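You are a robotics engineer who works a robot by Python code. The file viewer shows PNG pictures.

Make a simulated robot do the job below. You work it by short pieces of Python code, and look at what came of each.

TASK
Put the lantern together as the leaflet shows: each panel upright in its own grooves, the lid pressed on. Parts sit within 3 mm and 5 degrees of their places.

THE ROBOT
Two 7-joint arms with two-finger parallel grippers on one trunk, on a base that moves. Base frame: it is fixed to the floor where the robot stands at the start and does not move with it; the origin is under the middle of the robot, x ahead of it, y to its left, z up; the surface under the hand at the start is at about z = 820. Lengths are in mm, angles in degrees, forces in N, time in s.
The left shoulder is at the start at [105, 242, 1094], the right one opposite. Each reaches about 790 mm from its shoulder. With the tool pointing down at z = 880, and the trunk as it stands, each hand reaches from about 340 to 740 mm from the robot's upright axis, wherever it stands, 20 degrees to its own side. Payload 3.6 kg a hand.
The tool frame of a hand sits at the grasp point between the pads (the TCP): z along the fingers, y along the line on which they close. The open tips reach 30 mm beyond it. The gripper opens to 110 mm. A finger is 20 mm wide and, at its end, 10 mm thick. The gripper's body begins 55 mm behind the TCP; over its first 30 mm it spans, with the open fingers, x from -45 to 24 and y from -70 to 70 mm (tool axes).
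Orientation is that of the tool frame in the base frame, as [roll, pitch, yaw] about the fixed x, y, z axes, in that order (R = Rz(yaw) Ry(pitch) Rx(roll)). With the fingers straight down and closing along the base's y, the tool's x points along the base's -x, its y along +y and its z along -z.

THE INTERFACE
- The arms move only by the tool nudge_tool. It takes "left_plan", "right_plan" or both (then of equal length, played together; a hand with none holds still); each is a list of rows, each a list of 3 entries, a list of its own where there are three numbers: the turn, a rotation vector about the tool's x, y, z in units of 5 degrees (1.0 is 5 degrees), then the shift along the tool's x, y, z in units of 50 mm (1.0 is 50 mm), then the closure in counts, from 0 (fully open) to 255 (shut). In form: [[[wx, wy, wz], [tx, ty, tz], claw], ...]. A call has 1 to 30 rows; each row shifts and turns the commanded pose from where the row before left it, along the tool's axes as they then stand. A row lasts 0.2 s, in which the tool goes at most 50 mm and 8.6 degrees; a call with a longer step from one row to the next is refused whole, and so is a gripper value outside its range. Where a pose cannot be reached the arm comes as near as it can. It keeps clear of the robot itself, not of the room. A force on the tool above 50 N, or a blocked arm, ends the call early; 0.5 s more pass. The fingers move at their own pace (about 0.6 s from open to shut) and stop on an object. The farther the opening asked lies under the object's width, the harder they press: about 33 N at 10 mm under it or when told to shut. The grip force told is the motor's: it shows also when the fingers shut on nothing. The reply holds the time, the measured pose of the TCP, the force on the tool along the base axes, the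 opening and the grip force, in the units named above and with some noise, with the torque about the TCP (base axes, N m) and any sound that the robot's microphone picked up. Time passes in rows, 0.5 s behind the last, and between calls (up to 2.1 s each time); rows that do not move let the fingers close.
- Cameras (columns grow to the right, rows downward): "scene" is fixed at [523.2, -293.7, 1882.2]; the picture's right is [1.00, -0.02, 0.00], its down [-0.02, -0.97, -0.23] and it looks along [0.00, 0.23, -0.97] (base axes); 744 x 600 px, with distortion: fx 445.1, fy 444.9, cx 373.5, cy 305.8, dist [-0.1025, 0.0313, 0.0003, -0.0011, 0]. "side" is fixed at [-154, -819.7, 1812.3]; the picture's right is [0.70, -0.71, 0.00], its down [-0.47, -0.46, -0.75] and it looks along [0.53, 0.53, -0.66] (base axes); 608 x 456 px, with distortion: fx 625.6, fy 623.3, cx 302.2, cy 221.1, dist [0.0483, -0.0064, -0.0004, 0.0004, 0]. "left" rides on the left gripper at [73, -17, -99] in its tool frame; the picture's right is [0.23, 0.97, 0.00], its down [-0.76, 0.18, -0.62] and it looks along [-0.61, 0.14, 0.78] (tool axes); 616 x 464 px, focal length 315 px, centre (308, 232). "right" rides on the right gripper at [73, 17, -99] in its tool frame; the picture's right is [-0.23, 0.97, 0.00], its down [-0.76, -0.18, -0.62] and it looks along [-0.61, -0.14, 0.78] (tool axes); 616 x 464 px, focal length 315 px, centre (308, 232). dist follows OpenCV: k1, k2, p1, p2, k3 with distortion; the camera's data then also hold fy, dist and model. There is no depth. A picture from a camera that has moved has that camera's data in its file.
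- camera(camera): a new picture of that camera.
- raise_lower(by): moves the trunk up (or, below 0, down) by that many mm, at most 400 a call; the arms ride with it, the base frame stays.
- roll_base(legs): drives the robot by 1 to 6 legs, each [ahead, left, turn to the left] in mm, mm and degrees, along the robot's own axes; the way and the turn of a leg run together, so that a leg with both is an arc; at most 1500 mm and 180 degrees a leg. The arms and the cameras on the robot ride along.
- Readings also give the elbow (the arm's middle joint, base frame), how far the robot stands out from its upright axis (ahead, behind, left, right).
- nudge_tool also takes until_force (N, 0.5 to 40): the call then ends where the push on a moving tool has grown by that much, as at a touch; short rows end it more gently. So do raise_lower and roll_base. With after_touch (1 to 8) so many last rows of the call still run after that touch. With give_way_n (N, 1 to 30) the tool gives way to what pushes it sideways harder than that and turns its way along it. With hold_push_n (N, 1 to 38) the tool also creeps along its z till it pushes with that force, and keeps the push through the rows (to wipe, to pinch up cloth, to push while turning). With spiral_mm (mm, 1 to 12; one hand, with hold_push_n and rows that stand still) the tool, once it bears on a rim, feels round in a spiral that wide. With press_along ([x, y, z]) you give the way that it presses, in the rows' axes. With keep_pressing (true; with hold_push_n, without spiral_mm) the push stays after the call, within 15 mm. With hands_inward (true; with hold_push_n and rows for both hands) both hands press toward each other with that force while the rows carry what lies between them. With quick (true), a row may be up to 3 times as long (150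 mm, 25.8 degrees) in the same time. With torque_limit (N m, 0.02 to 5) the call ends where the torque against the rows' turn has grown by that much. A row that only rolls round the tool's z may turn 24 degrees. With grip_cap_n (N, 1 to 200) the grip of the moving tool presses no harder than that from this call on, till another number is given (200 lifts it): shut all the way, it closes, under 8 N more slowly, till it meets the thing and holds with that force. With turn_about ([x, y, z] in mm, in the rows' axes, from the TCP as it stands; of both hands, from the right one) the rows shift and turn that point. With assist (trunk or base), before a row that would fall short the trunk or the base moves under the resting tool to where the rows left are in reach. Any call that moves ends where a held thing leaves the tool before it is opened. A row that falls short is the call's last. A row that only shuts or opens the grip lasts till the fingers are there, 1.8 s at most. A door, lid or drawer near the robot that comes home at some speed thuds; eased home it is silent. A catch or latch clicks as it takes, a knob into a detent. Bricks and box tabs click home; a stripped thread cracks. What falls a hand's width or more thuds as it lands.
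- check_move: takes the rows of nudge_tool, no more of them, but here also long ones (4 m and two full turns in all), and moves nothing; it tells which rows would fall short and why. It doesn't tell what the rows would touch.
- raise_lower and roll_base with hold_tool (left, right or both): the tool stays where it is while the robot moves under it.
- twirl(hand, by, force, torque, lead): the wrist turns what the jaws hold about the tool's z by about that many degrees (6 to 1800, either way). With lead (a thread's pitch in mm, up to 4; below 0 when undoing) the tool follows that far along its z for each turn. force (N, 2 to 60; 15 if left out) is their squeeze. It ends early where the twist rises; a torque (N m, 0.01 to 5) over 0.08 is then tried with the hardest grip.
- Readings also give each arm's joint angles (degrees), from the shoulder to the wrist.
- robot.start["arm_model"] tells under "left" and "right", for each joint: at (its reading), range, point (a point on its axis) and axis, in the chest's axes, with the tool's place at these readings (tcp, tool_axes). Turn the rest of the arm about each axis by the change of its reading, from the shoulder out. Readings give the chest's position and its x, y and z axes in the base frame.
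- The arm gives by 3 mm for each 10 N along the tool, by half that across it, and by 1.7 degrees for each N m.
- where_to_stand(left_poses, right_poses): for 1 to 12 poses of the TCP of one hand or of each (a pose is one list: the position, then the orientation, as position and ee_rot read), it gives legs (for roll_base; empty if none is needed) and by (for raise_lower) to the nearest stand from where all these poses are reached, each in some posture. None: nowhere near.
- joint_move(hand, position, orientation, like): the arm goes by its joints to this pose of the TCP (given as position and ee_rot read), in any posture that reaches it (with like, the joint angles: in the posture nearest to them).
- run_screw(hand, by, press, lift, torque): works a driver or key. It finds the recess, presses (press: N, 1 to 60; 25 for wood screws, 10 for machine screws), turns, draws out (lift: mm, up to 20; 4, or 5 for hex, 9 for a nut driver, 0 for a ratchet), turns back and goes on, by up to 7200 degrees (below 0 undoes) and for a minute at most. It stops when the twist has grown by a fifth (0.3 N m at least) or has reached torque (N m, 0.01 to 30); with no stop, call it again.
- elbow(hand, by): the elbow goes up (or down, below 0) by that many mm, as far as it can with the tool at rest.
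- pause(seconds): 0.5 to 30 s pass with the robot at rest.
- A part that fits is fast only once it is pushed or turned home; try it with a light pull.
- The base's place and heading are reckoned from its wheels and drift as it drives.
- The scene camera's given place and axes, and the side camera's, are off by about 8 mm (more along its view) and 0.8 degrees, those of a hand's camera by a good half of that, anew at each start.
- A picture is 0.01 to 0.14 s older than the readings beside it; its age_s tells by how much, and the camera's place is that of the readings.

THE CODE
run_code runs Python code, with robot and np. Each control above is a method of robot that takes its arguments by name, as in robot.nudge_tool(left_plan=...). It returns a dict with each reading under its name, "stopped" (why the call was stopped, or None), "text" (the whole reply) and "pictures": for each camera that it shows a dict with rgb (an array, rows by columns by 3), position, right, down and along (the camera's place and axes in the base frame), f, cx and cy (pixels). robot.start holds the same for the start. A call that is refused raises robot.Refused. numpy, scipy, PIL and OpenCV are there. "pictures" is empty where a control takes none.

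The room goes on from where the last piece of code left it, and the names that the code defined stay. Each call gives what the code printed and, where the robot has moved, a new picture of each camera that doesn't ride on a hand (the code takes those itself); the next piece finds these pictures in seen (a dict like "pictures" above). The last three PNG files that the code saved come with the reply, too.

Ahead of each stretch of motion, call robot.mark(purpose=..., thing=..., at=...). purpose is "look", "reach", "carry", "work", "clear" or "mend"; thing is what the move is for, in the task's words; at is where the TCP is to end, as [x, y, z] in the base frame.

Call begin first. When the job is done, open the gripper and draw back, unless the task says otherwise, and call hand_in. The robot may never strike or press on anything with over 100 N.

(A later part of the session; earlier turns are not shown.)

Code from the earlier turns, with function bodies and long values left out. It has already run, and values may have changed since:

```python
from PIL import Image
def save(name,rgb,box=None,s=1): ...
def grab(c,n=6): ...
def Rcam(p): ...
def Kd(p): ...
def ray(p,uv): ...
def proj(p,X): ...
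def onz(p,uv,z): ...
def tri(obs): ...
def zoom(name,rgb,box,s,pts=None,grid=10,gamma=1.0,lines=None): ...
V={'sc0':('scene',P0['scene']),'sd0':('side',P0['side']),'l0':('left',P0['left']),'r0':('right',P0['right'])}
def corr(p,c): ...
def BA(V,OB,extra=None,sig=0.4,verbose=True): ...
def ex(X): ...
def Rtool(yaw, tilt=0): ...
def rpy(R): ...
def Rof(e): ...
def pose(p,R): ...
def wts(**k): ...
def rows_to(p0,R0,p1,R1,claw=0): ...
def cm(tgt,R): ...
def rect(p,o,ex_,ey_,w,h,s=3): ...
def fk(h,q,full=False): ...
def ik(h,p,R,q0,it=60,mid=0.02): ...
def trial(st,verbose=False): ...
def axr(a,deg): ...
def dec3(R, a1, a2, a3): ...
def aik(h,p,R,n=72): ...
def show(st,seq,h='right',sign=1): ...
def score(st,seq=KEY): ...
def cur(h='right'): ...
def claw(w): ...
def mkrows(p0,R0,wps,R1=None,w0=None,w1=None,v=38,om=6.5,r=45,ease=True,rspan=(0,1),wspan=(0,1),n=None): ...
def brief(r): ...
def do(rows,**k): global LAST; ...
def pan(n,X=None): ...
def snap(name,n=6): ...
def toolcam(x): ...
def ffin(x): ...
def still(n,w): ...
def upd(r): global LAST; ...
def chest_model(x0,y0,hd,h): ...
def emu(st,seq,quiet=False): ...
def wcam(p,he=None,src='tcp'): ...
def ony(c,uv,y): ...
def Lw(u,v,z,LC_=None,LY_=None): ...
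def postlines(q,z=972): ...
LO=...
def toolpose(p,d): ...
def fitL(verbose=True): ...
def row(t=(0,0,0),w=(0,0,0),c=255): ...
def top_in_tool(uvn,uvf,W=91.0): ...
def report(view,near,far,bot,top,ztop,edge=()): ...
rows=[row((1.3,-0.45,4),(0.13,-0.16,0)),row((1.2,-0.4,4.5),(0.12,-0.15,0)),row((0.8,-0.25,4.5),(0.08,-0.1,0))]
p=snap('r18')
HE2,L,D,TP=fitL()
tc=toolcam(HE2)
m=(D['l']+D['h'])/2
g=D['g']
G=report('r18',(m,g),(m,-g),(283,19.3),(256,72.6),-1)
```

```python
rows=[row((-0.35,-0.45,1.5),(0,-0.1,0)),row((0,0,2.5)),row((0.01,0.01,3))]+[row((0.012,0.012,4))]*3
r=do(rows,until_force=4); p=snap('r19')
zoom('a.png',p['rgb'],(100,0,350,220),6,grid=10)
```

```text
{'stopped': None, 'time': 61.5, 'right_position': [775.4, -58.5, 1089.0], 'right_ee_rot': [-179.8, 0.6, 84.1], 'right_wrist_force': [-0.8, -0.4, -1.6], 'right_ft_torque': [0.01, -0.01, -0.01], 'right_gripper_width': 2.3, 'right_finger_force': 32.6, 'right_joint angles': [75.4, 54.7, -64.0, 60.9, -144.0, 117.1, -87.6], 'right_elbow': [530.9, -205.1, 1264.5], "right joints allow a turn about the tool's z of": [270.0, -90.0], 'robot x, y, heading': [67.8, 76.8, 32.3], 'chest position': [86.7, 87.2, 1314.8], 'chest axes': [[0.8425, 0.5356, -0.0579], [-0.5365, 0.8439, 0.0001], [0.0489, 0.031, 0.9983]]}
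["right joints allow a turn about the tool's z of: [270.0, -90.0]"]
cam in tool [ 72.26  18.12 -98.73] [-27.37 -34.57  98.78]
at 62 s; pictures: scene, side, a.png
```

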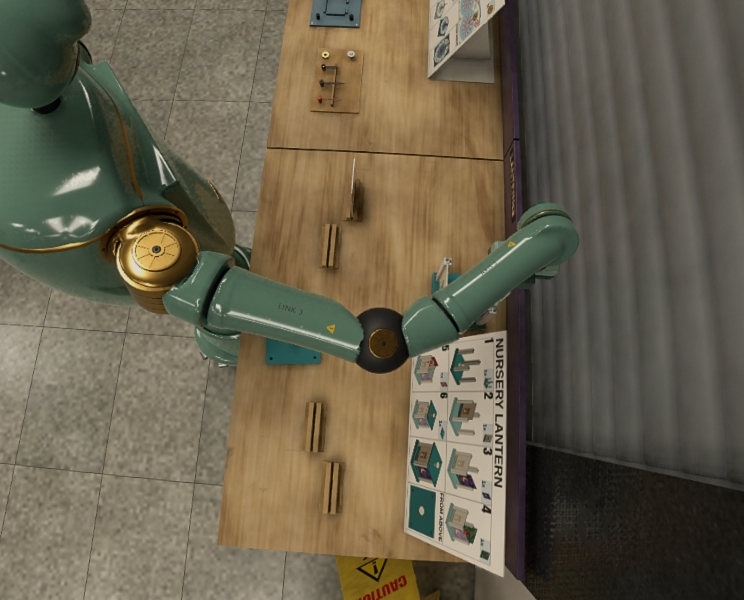

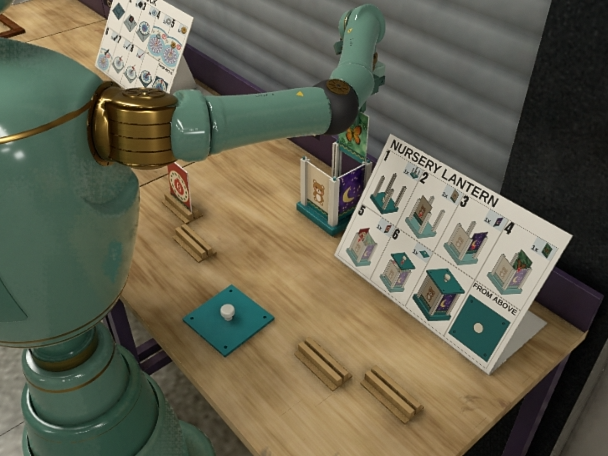

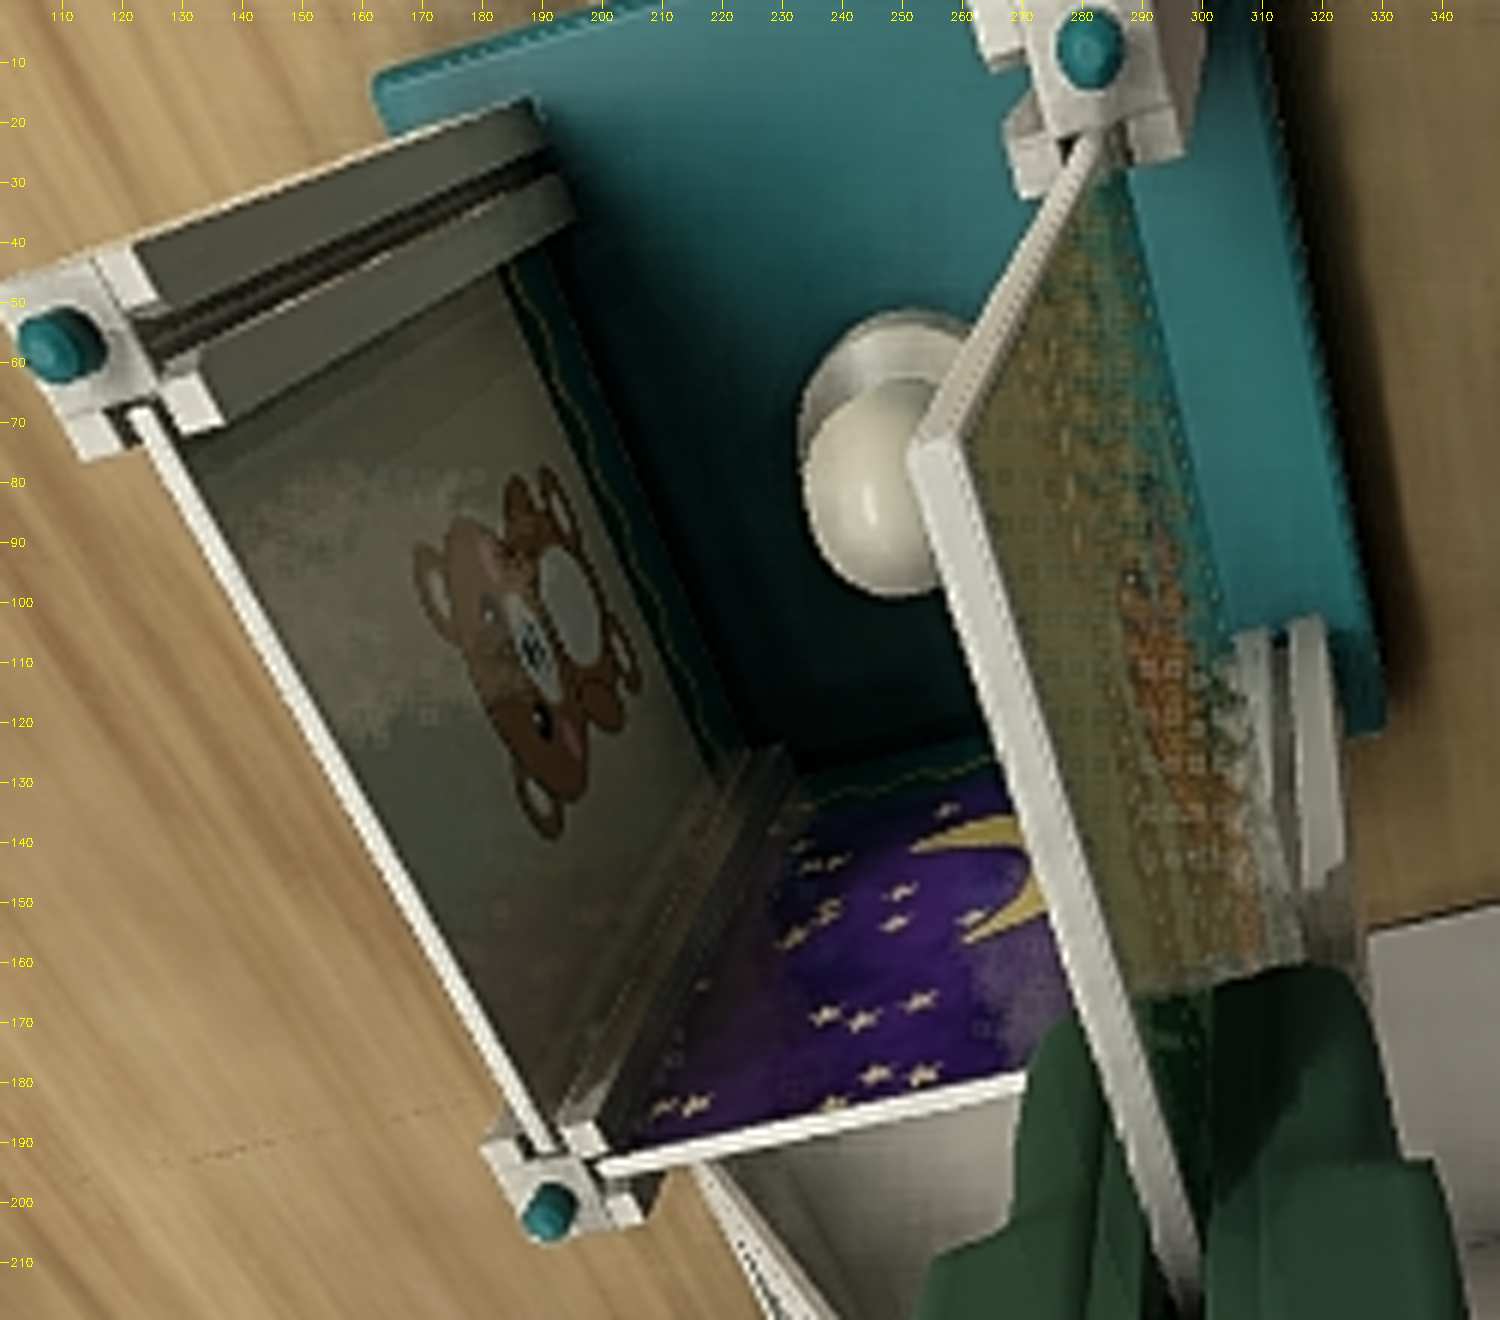

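```python
rows=[row((0.9*5/130,0.3*5/130,5))]*24
print(robot.check_move(right_plan=rows)['text'])
r=do(rows,until_force=6); p=snap('r20')
zoom('a.png',p['rgb'],(0,0,466,330),3,grid=20)
```

```text
every row is in reach
{'stopped': None, 'time': 66.7, 'right_position': [776.1, -61.4, 969.7], 'right_ee_rot': [-179.9, 0.3, 84.2], 'right_wrist_force': [1.8, -0.1, 4.9], 'right_ft_torque': [0.16, -0.07, 0.07], 'right_gripper_width': 2.3, 'right_finger_force': 32.9, 'right_joint angles': [62.3, 49.0, -60.2, 51.7, -139.3, 98.7, -83.2], 'right_elbow': [520.4, -182.8, 1212.2], "right joints allow a turn about the tool's z of": [260.0, -90.0], 'robot x, y, heading': [67.8, 76.8, 32.4], 'chest position': [86.2, 87.3, 1315.0], 'chest axes': [[0.8425, 0.5357, -0.0576], [-0.5366, 0.8439, -0.0002], [0.0485, 0.0311, 0.9983]]}
["right joints allow a turn about the tool's z of: [260.0, -90.0]"]
cam in tool [  73.95   15.58 -100.32] [-27.35 -34.5   98.85]
at 67 s; pictures: scene, side, a.png
```

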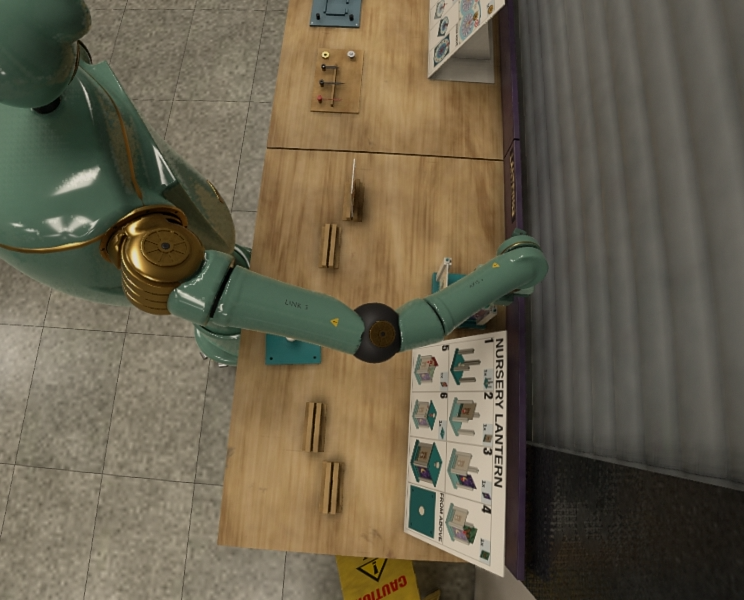

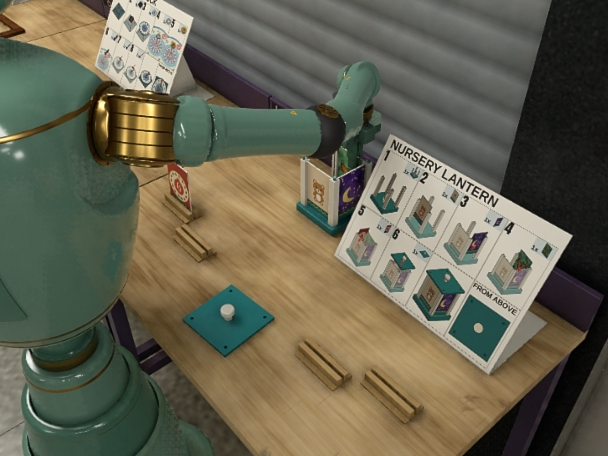

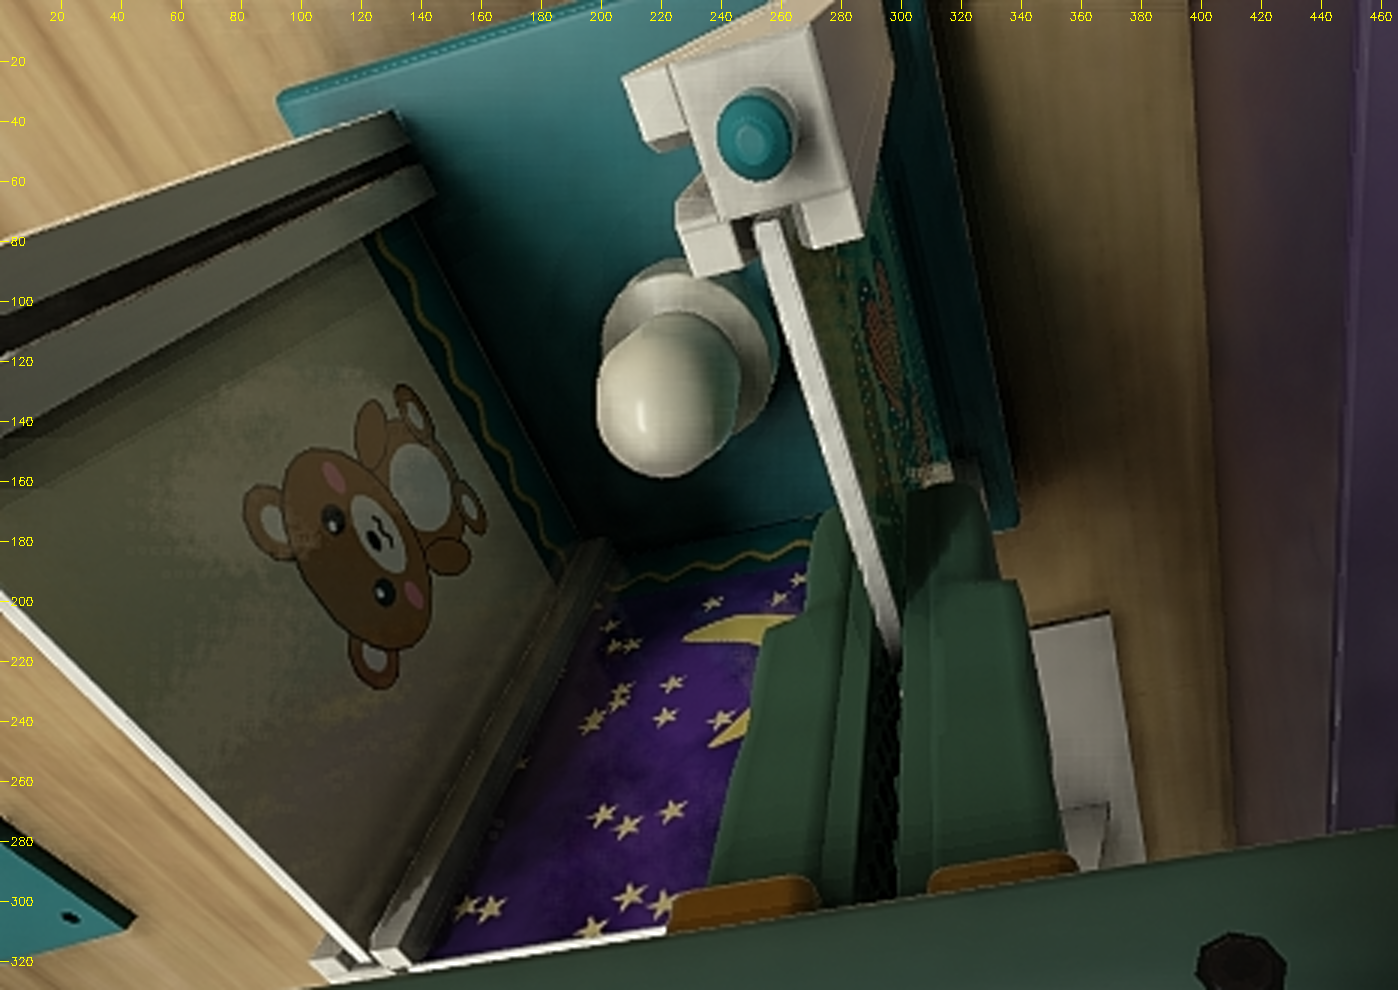

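```python
p0,R0=cur()
robot.mark(purpose='clear',thing='butterfly panel',at=[float(p0[0]),float(p0[1]),1018])
cw=int(claw(16))
r=do([row(c=cw),row((0,0,-5),c=cw),row((0,0,-16),c=cw),row((0,0,-27),c=cw)])
p0,R0=cur(); tgt=np.array([481.6,227.2,1012.5])-9*np.array([np.cos(np.radians(85)),np.sin(np.radians(85)),0])
robot.mark(purpose='reach',thing='red panel',at=[float(v) for v in tgt])
rows=mkrows(p0,R0,[p0+[-25,22,22],tgt+[25,-25,20],tgt],Rtool(85),16,36,r=40)
ck=robot.check_move(right_plan=rows)['text']; print(len(rows),ck)
if 'every row' in ck:
    r=do(rows); p=snap('r21')
    zoom('a.png',p['rgb'],(225,0,385,230),5)
    S=grab('side',6); zoom('b.png',S['rgb'],(285,125,385,245),10,grid=5)
```

```text
{'stopped': None, 'time': 69.0, 'right_position': [774.3, -62.7, 1016.8], 'right_ee_rot': [-179.9, 0.3, 84.2], 'right_wrist_force': [0.4, -0.1, -0.5], 'right_ft_torque': [-0.04, 0.0, -0.02], 'right_gripper_width': 16.1, 'right_finger_force': 0.1, 'right_joint angles': [66.5, 53.0, -62.2, 58.1, -139.8, 105.0, -83.1], 'right_elbow': [522.4, -198.3, 1233.6], "right joints allow a turn about the tool's z of": [260.0, -90.0], 'robot x, y, heading': [67.7, 76.8, 32.4], 'chest position': [86.5, 87.2, 1314.9], 'chest axes': [[0.8424, 0.5357, -0.0578], [-0.5366, 0.8439, 0.0], [0.0488, 0.031, 0.9983]]}
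["right joints allow a turn about the tool's z of: [260.0, -90.0]"]
13 every row is in reach
{'stopped': None, 'time': 72.2, 'right_position': [481.5, 221.8, 1012.3], 'right_ee_rot': [-179.9, 0.3, 84.9], 'right_wrist_force': [0.4, 0.0, -0.1], 'right_ft_torque': [0.02, 0.0, 0.01], 'right_gripper_width': 35.4, 'right_finger_force': 0.1, 'right_joint angles': [70.4, 28.0, -81.5, 101.2, -146.5, 111.6, -17.3], 'right_elbow': [524.1, -64.5, 1205.2], "right joints allow a turn about the tool's z of": [200.0, -170.0], 'robot x, y, heading': [67.8, 76.8, 32.3], 'chest position': [86.8, 88.2, 1314.9], 'chest axes': [[0.8425, 0.5356, -0.0575], [-0.5365, 0.8439, -0.0001], [0.0485, 0.0309, 0.9983]]}
["right joints allow a turn about the tool's z of: [200.0, -170.0]"]
cam in tool [ 73.43  16.12 -98.71] [-27.36 -34.36  98.81]
at 72 s; pictures: scene, side, a.png, b.png
```

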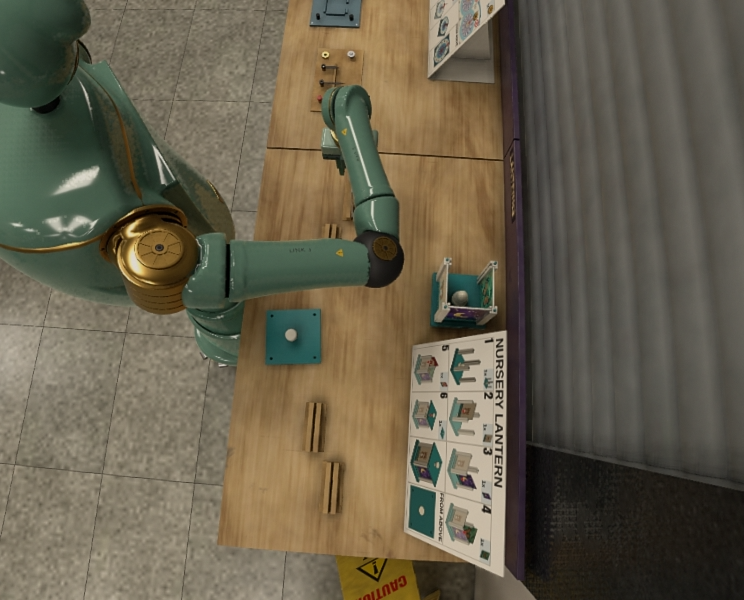

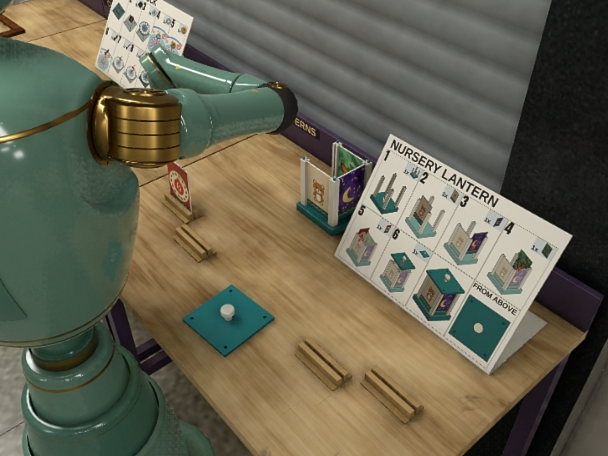

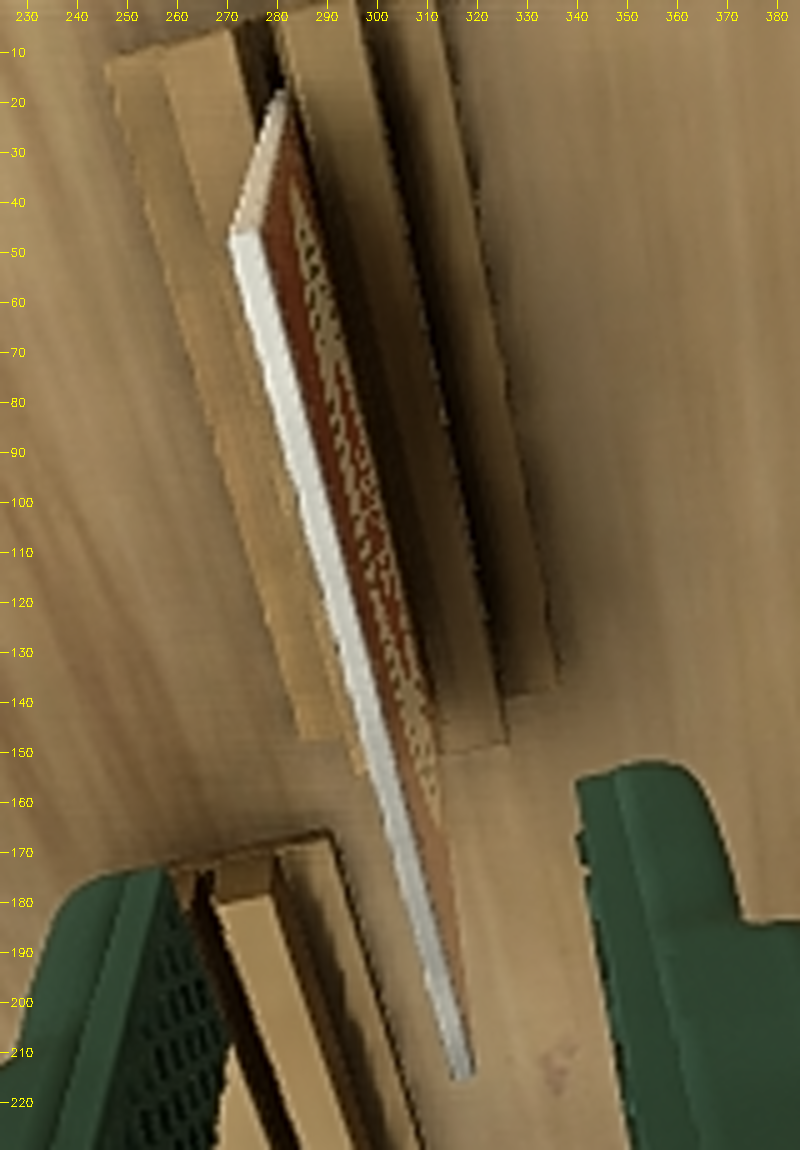

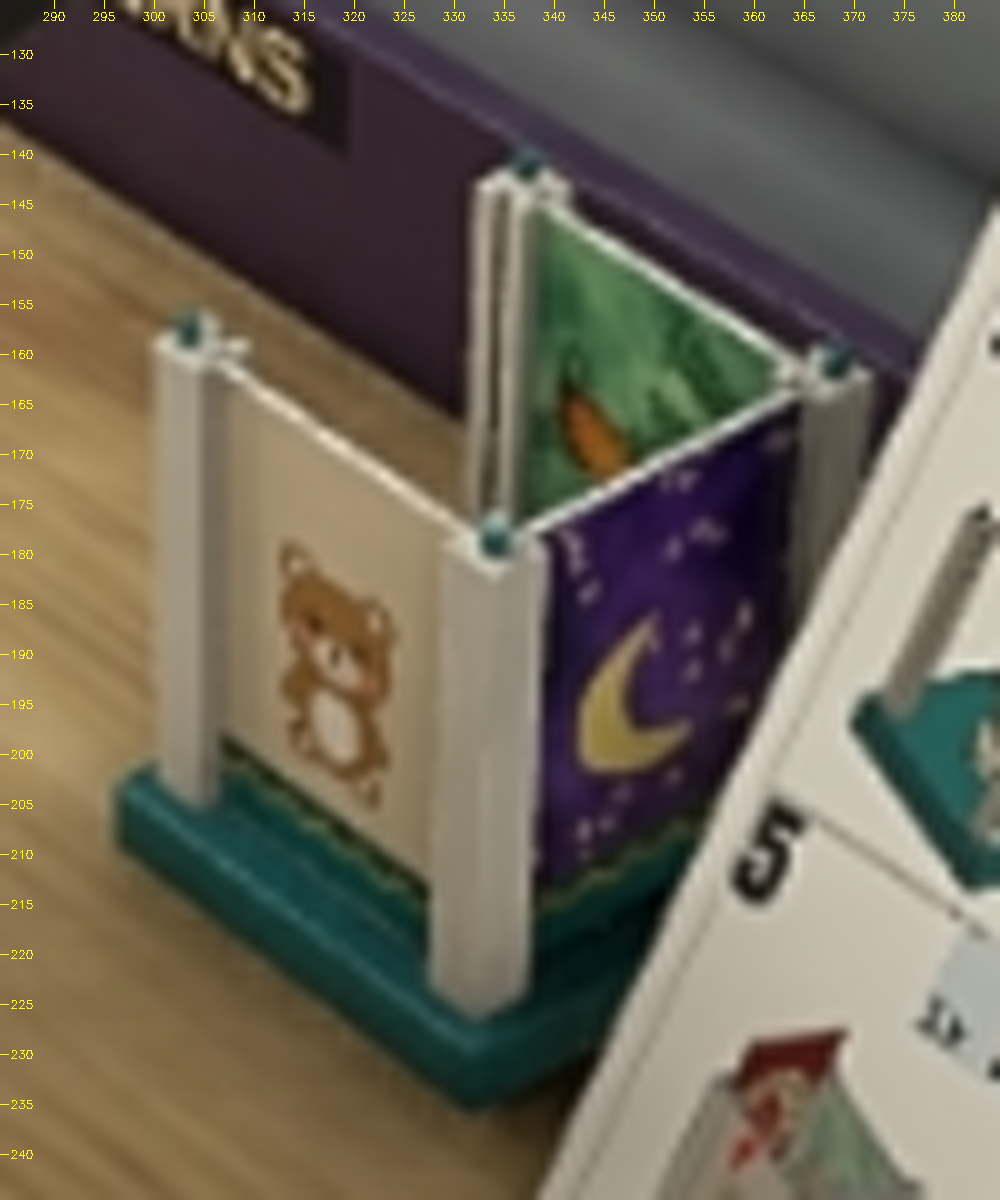

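```python
a,b=top_in_tool((273.2,45.3),(317.3,215.2)); print(a.round(2),b.round(2))
z=a[2]+112; s1,s2,s3=onz(tc,(270.7,5.3),z),onz(tc,(280,3.2),z),onz(tc,(312.8,150.5),z); print(s1.round(1),s2.round(1),s3.round(1))
p0,R0=cur(); dn=R0.T@[0,0,-1]; ys=(s1[1]+s2[1])/2+(s3[1]-s2[1])/2-dn[1]*112; print('slot y',ys)
d=R0@(a-b); yw=np.degrees(np.arctan2(d[1],d[0]))
tgt=p0+R0@np.array([a[0]-54,ys,a[2]])
rows=mkrows(p0,R0,[tgt],Rtool(yw),36,22,v=20,rspan=(0,.6))+still(1,12)+still(1,5)+still(2,0)
ck=robot.check_move(right_plan=rows)['text']; print(ck,tgt,yw)
if 'every row' in ck and abs(ys-a[1])<7:
    robot.mark(purpose='reach',thing='red panel',at=[float(v) for v in tgt])
    r=do(rows); p=snap('r22')
    zoom('a.png',p['rgb'],(200,0,420,260),5)
```

```text
[52.29 -0.71 57.44] [-38.71  -0.7   57.44]
[ 62.1  -9.3 169.4] [ 61.8  -2.7 169.4] [-47.8  -3.8 169.4]
slot y -6.718059402456767
every row is in reach [474.53022275 220.40644028 954.8792368 ] 84.9080570664071
{'stopped': None, 'time': 74.7, 'right_position': [476.1, 219.0, 955.9], 'right_ee_rot': [180.0, 0.0, 85.0], 'right_wrist_force': [-0.7, -0.3, 1.6], 'right_mean force': [-0.54, 0.41, 0.42], 'right_ft_torque': [0.0, 0.09, 0.01], 'right_gripper_width': 2.0, 'right_finger_force': 33.5, 'right_joint angles': [66.7, 27.3, -86.2, 97.9, -146.5, 102.2, -13.4], 'right_elbow': [517.5, -62.2, 1185.1], "right joints allow a turn about the tool's z of": [200.0, -180.0], 'robot x, y, heading': [67.7, 76.8, 32.4], 'chest position': [86.4, 87.2, 1313.8], 'chest axes': [[0.8424, 0.5357, -0.0581], [-0.5366, 0.8438, -0.0001], [0.049, 0.0313, 0.9983]]}
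['left_mean force: [0.05, 0.02, -0.17]', 'right_mean force: [-0.54, 0.41, 0.42]', "right joints allow a turn about the tool's z of: [200.0, -180.0]"]
cam in tool [ 73.91  16.42 -98.8 ] [-27.42 -34.44  98.76]
at 75 s; pictures: scene, side, a.png
```

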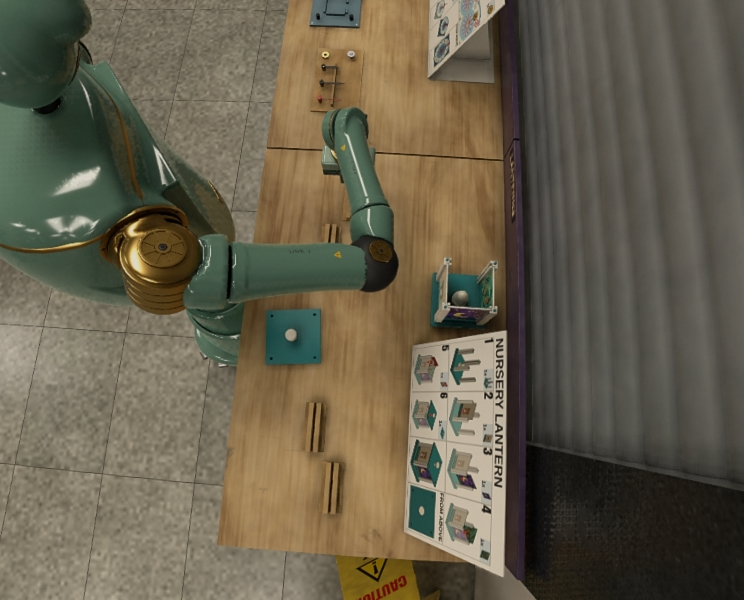

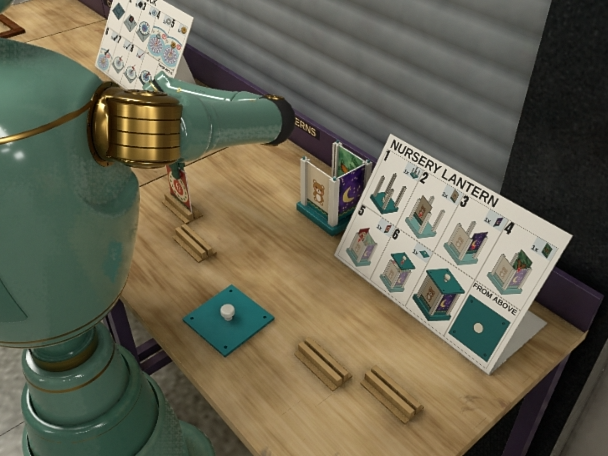

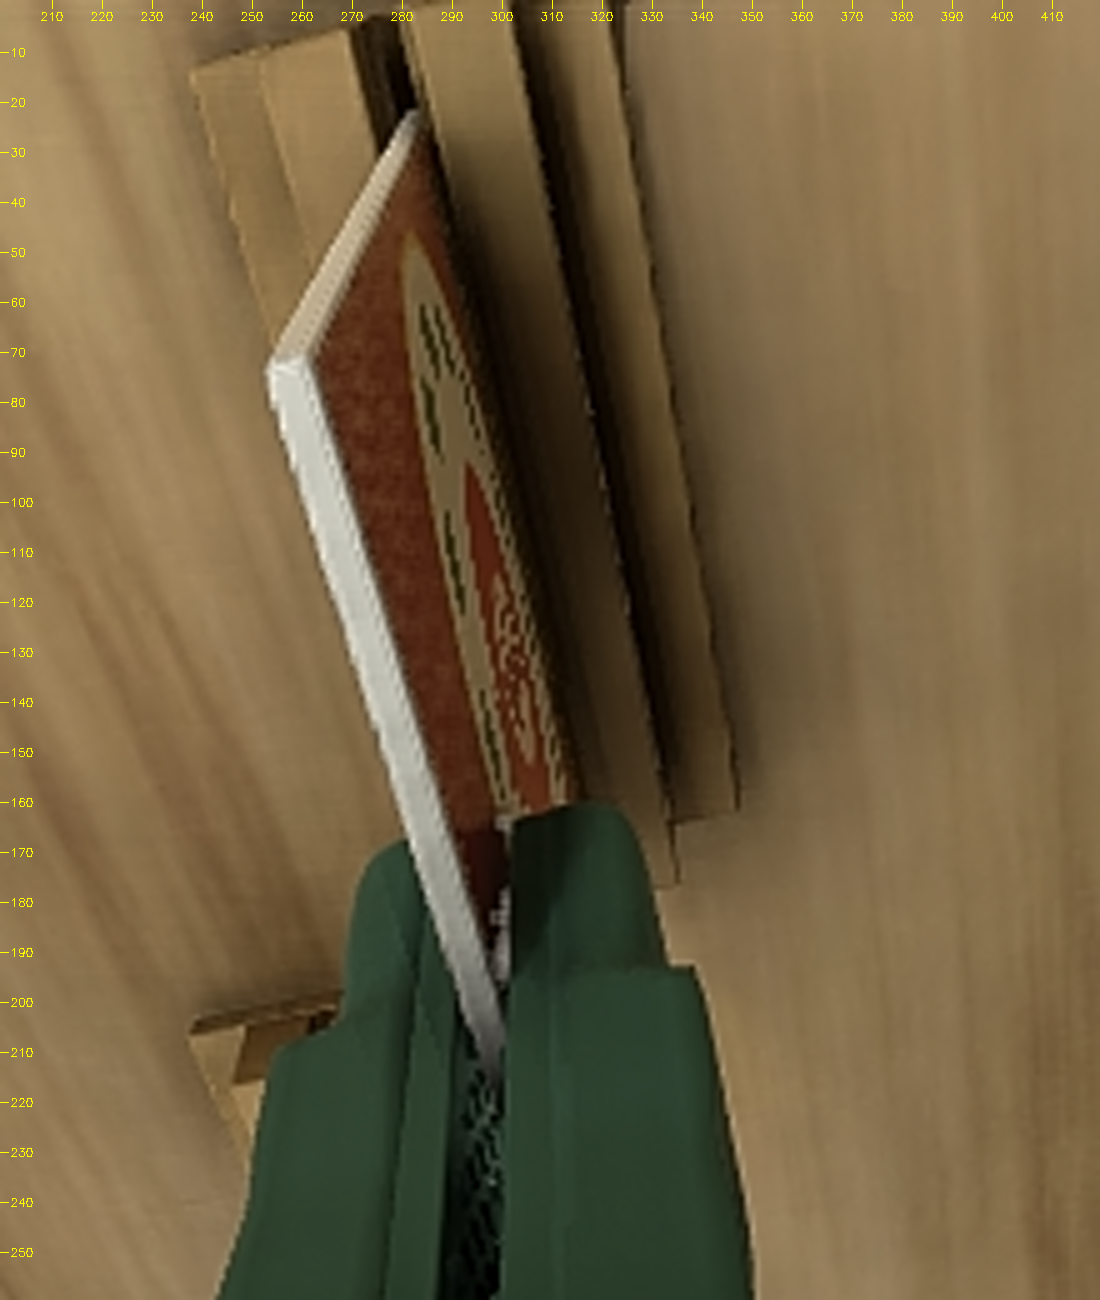

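```python
LC=np.r_[L[:2],0]; LY=L[2]
p0,R0=cur(); tgt=Lw(-8.7,50.1,1119)
lift=[row((0,0,-5)),row((0,0,-12)),row((0,0,-18))]
p1=p0+R0@np.array([0,0,-35.])
rows=lift+mkrows(p1,R0,[p1+[0,0,60],[600,110,1148],tgt+[0,0,26],tgt],Rtool(LY),0,0,v=32,r=[60,80,26],rspan=(.08,.85))
ck=robot.check_move(right_plan=rows)['text']; print(len(rows),ck)
if 'every row' in ck:
    robot.mark(purpose='carry',thing='red panel',at=[float(v) for v in Lw(-8.7,50.1,974)])
    r=do(rows); p=snap('r23'); print(tgt)
    HE=HE2.copy(); q=wcam(p)
    zoom('a.png',p['rgb'],(230,0,470,190),6,grid=10,lines=postlines(q,974))
    zoom('b.png',p['rgb'],(245,0,325,80),14,grid=5)
    zoom('c.png',p['rgb'],(295,65,465,175),9,grid=5)
```

```text
24 every row is in reach
{'stopped': None, 'time': 79.9, 'right_position': [722.5, 5.2, 1118.3], 'right_ee_rot': [180.0, -0.2, -5.6], 'right_wrist_force': [0.8, 0.7, -1.4], 'right_ft_torque': [-0.01, 0.02, -0.01], 'right_gripper_width': 2.0, 'right_finger_force': 32.7, 'right_joint angles': [79.3, 56.0, -69.0, 79.0, -140.8, 120.5, 17.8], 'right_elbow': [526.3, -209.2, 1275.6], "right joints allow a turn about the tool's z of": [160.0, -200.0], 'robot x, y, heading': [67.8, 76.8, 32.3], 'chest position': [86.7, 87.1, 1314.0], 'chest axes': [[0.8424, 0.5356, -0.0582], [-0.5365, 0.8439, 0.0], [0.0491, 0.0312, 0.9983]]}
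["right joints allow a turn about the tool's z of: [160.0, -200.0]"]
cam in tool [ 72.54  15.93 -98.45] [-27.51 -34.57  98.74]
[ 722.87093585    4.46068653 1119.        ]
at 80 s; pictures: scene, side, a.png, b.png, c.png
```

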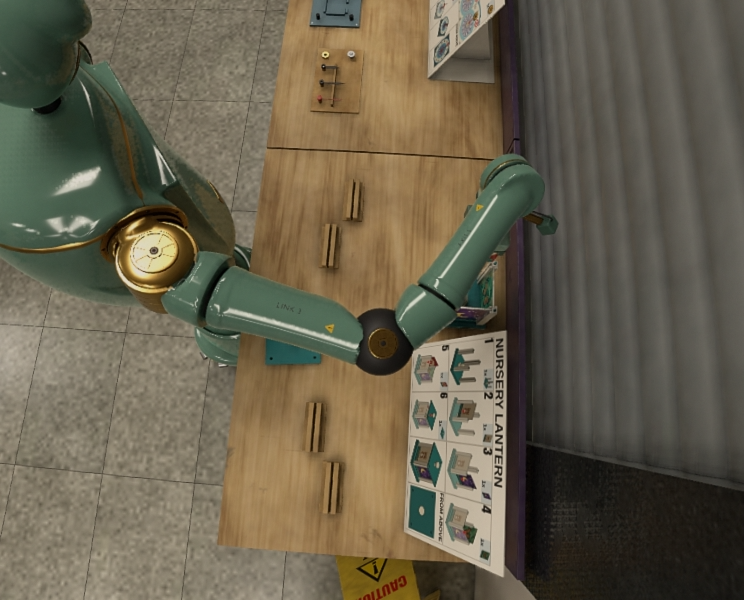

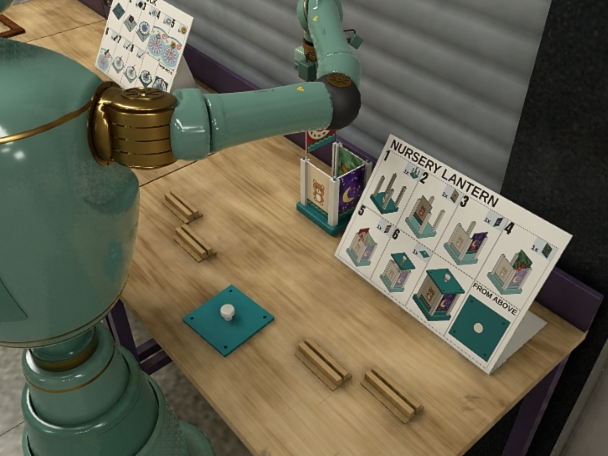

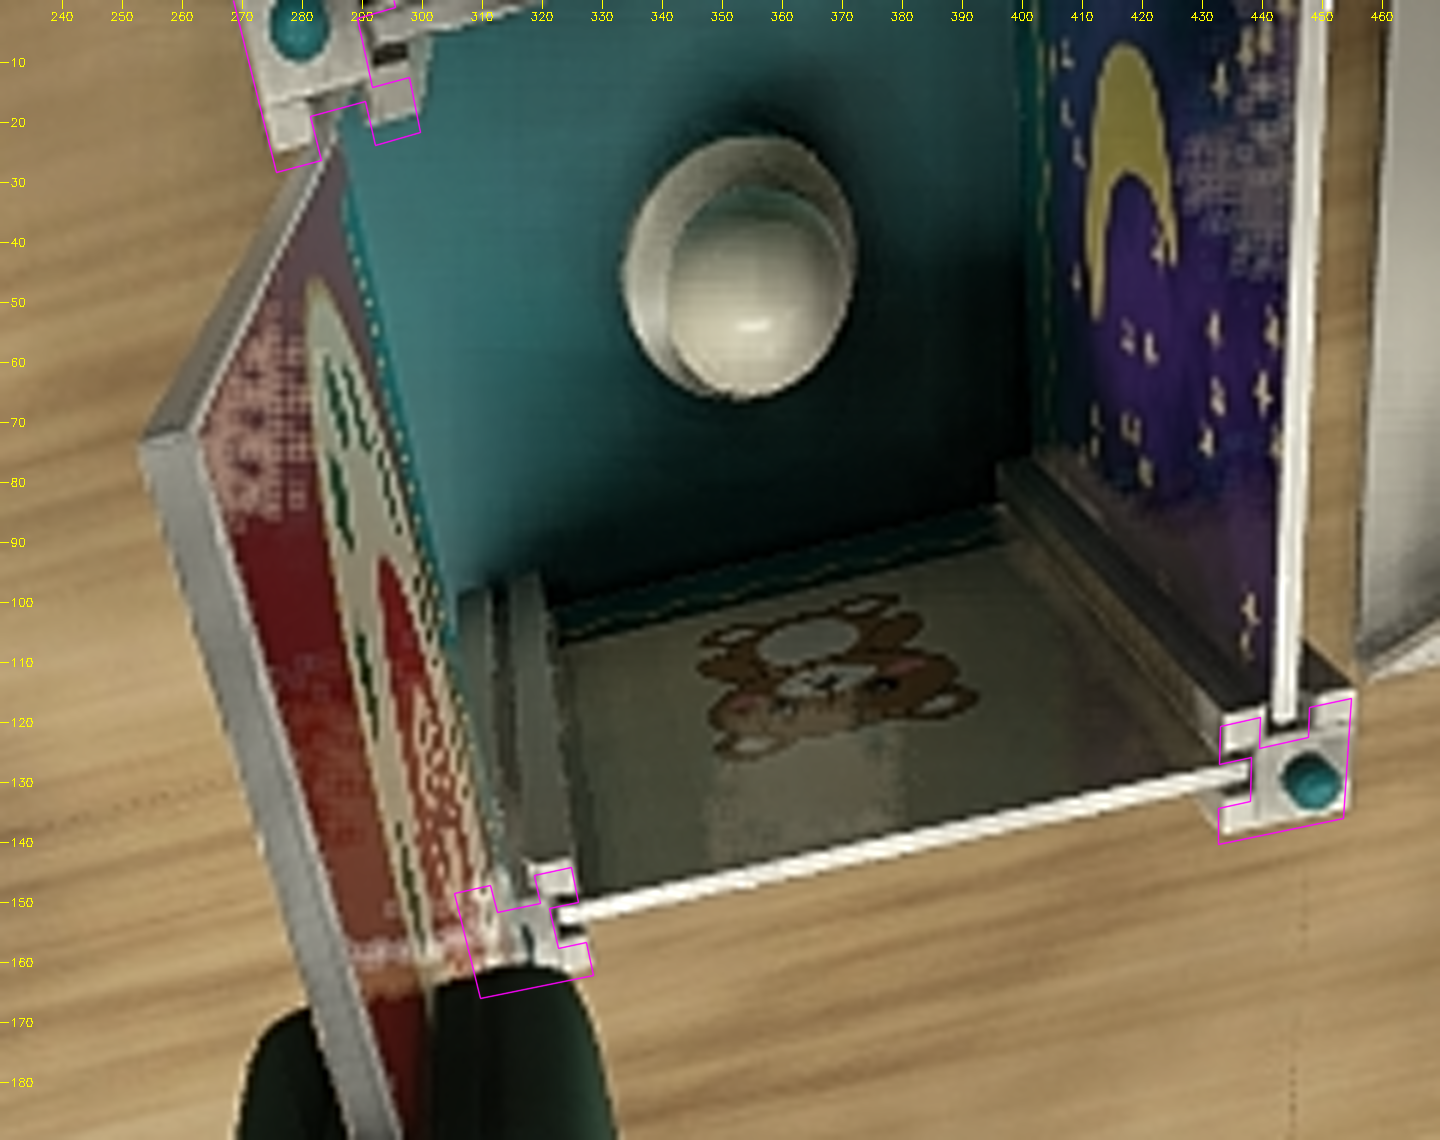

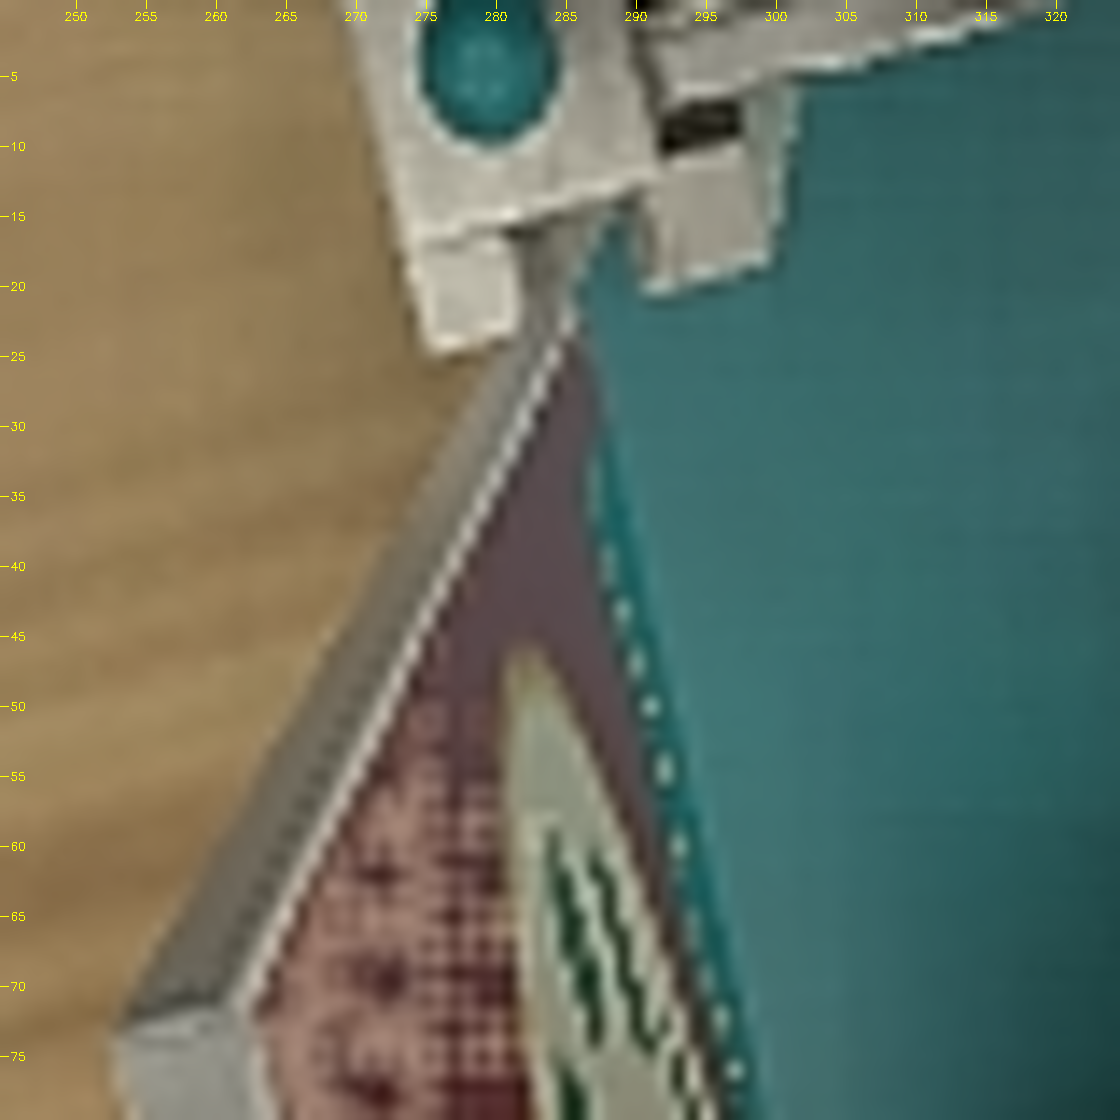

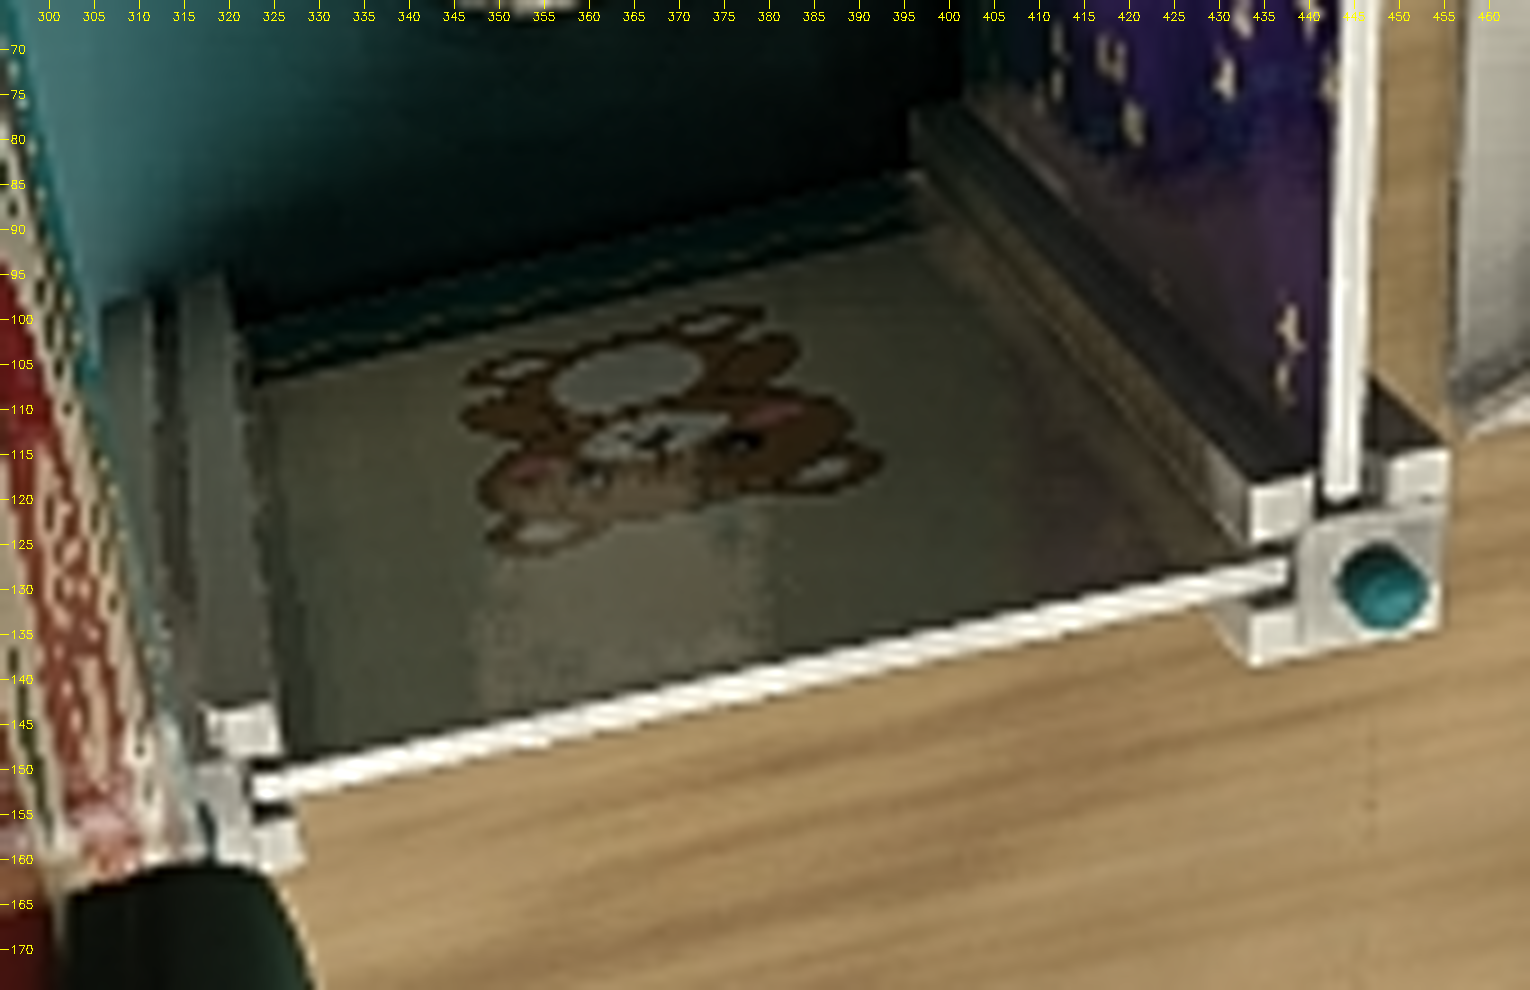

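```python
LO['r23']=[(1,'i',1,'o','T',(275.2,25.3)),(1,'i',1,'h','T',(282,23.3)),(1,'i',1,'l','T',(291.8,20.6)),(1,'i',1,'i','T',(299.7,18.2)),(1,'l',1,'i','T',(297.5,9.7)),(1,'g',1,'h','T',(280.6,16)),(1,'g',1,'o','T',(273.3,17.3)),
(-1,'i',1,'i','T',(324.8,142.2)),(-1,'l',1,'i','T',(326,148)),(-1,'o',1,'i','T',(328.5,160.5)),(-1,'i',1,'i','B',(319.7,94.7)),(-1,'i',1,'o','B',(305.8,98.3)),
(-1,'p',-1,'p','P',(448.2,129.8)),(-1,'i',-1,'o','T',(455.7,114)),(-1,'o',-1,'o','T',(454.7,134.2)),(-1,'o',-1,'i','T',(433.4,138.8)),(-1,'i',-1,'i','T',(433.5,118.3)),(-1,'i',-1,'l','T',(440.5,117)),(-1,'i',-1,'i','B',(395.8,77.3))]
HE2,L,D,TP=fitL(False); tc=toolcam(HE2); m=(D['l']+D['h'])/2; g=D['g']; print(L,D['T'])
G=report('r23',(g,m),(-g,m),(283.8,21.4),(257.8,72),0.8,[(285.8,21),(291.8,42),(298.3,71)])
a=zoom(None,p['rgb'],(272,10,296,40),25,grid=2); b=zoom(None,V['r22'][1]['rgb'],(272,10,296,40),25,grid=2)
Image.fromarray(np.hstack([a,b])).save('b.png')
```

```text
[726.82616476 -46.23937636  -5.63131253] 974.352389712042
groove near [ 56.45   1.05 144.11] far [-35.94   0.99 143.87] dir [-3.3e-01  9.0e-02  1.3e+02]
panel bottom [5.399e+01 8.000e-02 1.308e+02] top [53.81  0.23  0.8 ] dir [  0.18  -0.15 130.  ] edge [array([ 53.92,   1.31, 130.8 ]), array([ 42.56,   2.04, 130.8 ]), array([ 25.7,   2. , 130.8])]
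at 80 s; pictures: b.png
```

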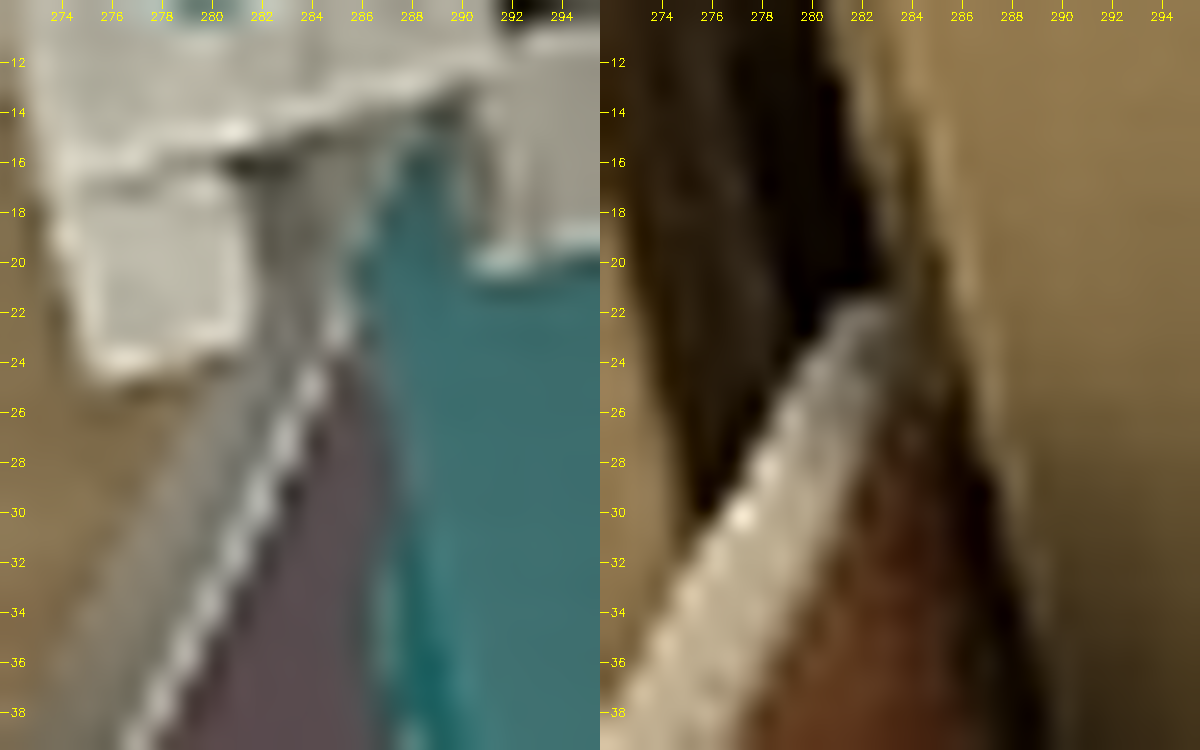

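```python
rows=[row((0.8,0.35,4.5)),row((0.65,0.3,5))]
r=do(rows,until_force=4); p=snap('r24')
zoom('a.png',p['rgb'],(260,0,310,45),24,grid=5)
zoom('c.png',p['rgb'],(295,65,470,175),9,grid=5)
```

```text
{'stopped': None, 'time': 80.6, 'right_position': [722.8, 4.1, 1108.7], 'right_ee_rot': [179.9, -0.1, -5.7], 'right_wrist_force': [-0.2, 0.7, -0.6], 'right_ft_torque': [0.0, 0.01, 0.0], 'right_gripper_width': 2.0, 'right_finger_force': 32.7, 'right_joint angles': [78.0, 55.9, -68.7, 78.7, -140.6, 119.1, 18.3], 'right_elbow': [524.1, -208.9, 1269.3], "right joints allow a turn about the tool's z of": [160.0, -200.0], 'robot x, y, heading': [67.8, 76.8, 32.3], 'chest position': [86.7, 87.1, 1314.0], 'chest axes': [[0.8424, 0.5356, -0.0582], [-0.5365, 0.8439, 0.0001], [0.0492, 0.0312, 0.9983]]}
["right joints allow a turn about the tool's z of: [160.0, -200.0]"]
cam in tool [ 72.79  16.84 -98.04] [-27.3  -34.46  98.67]
at 81 s; pictures: scene, side, a.png, c.png
```

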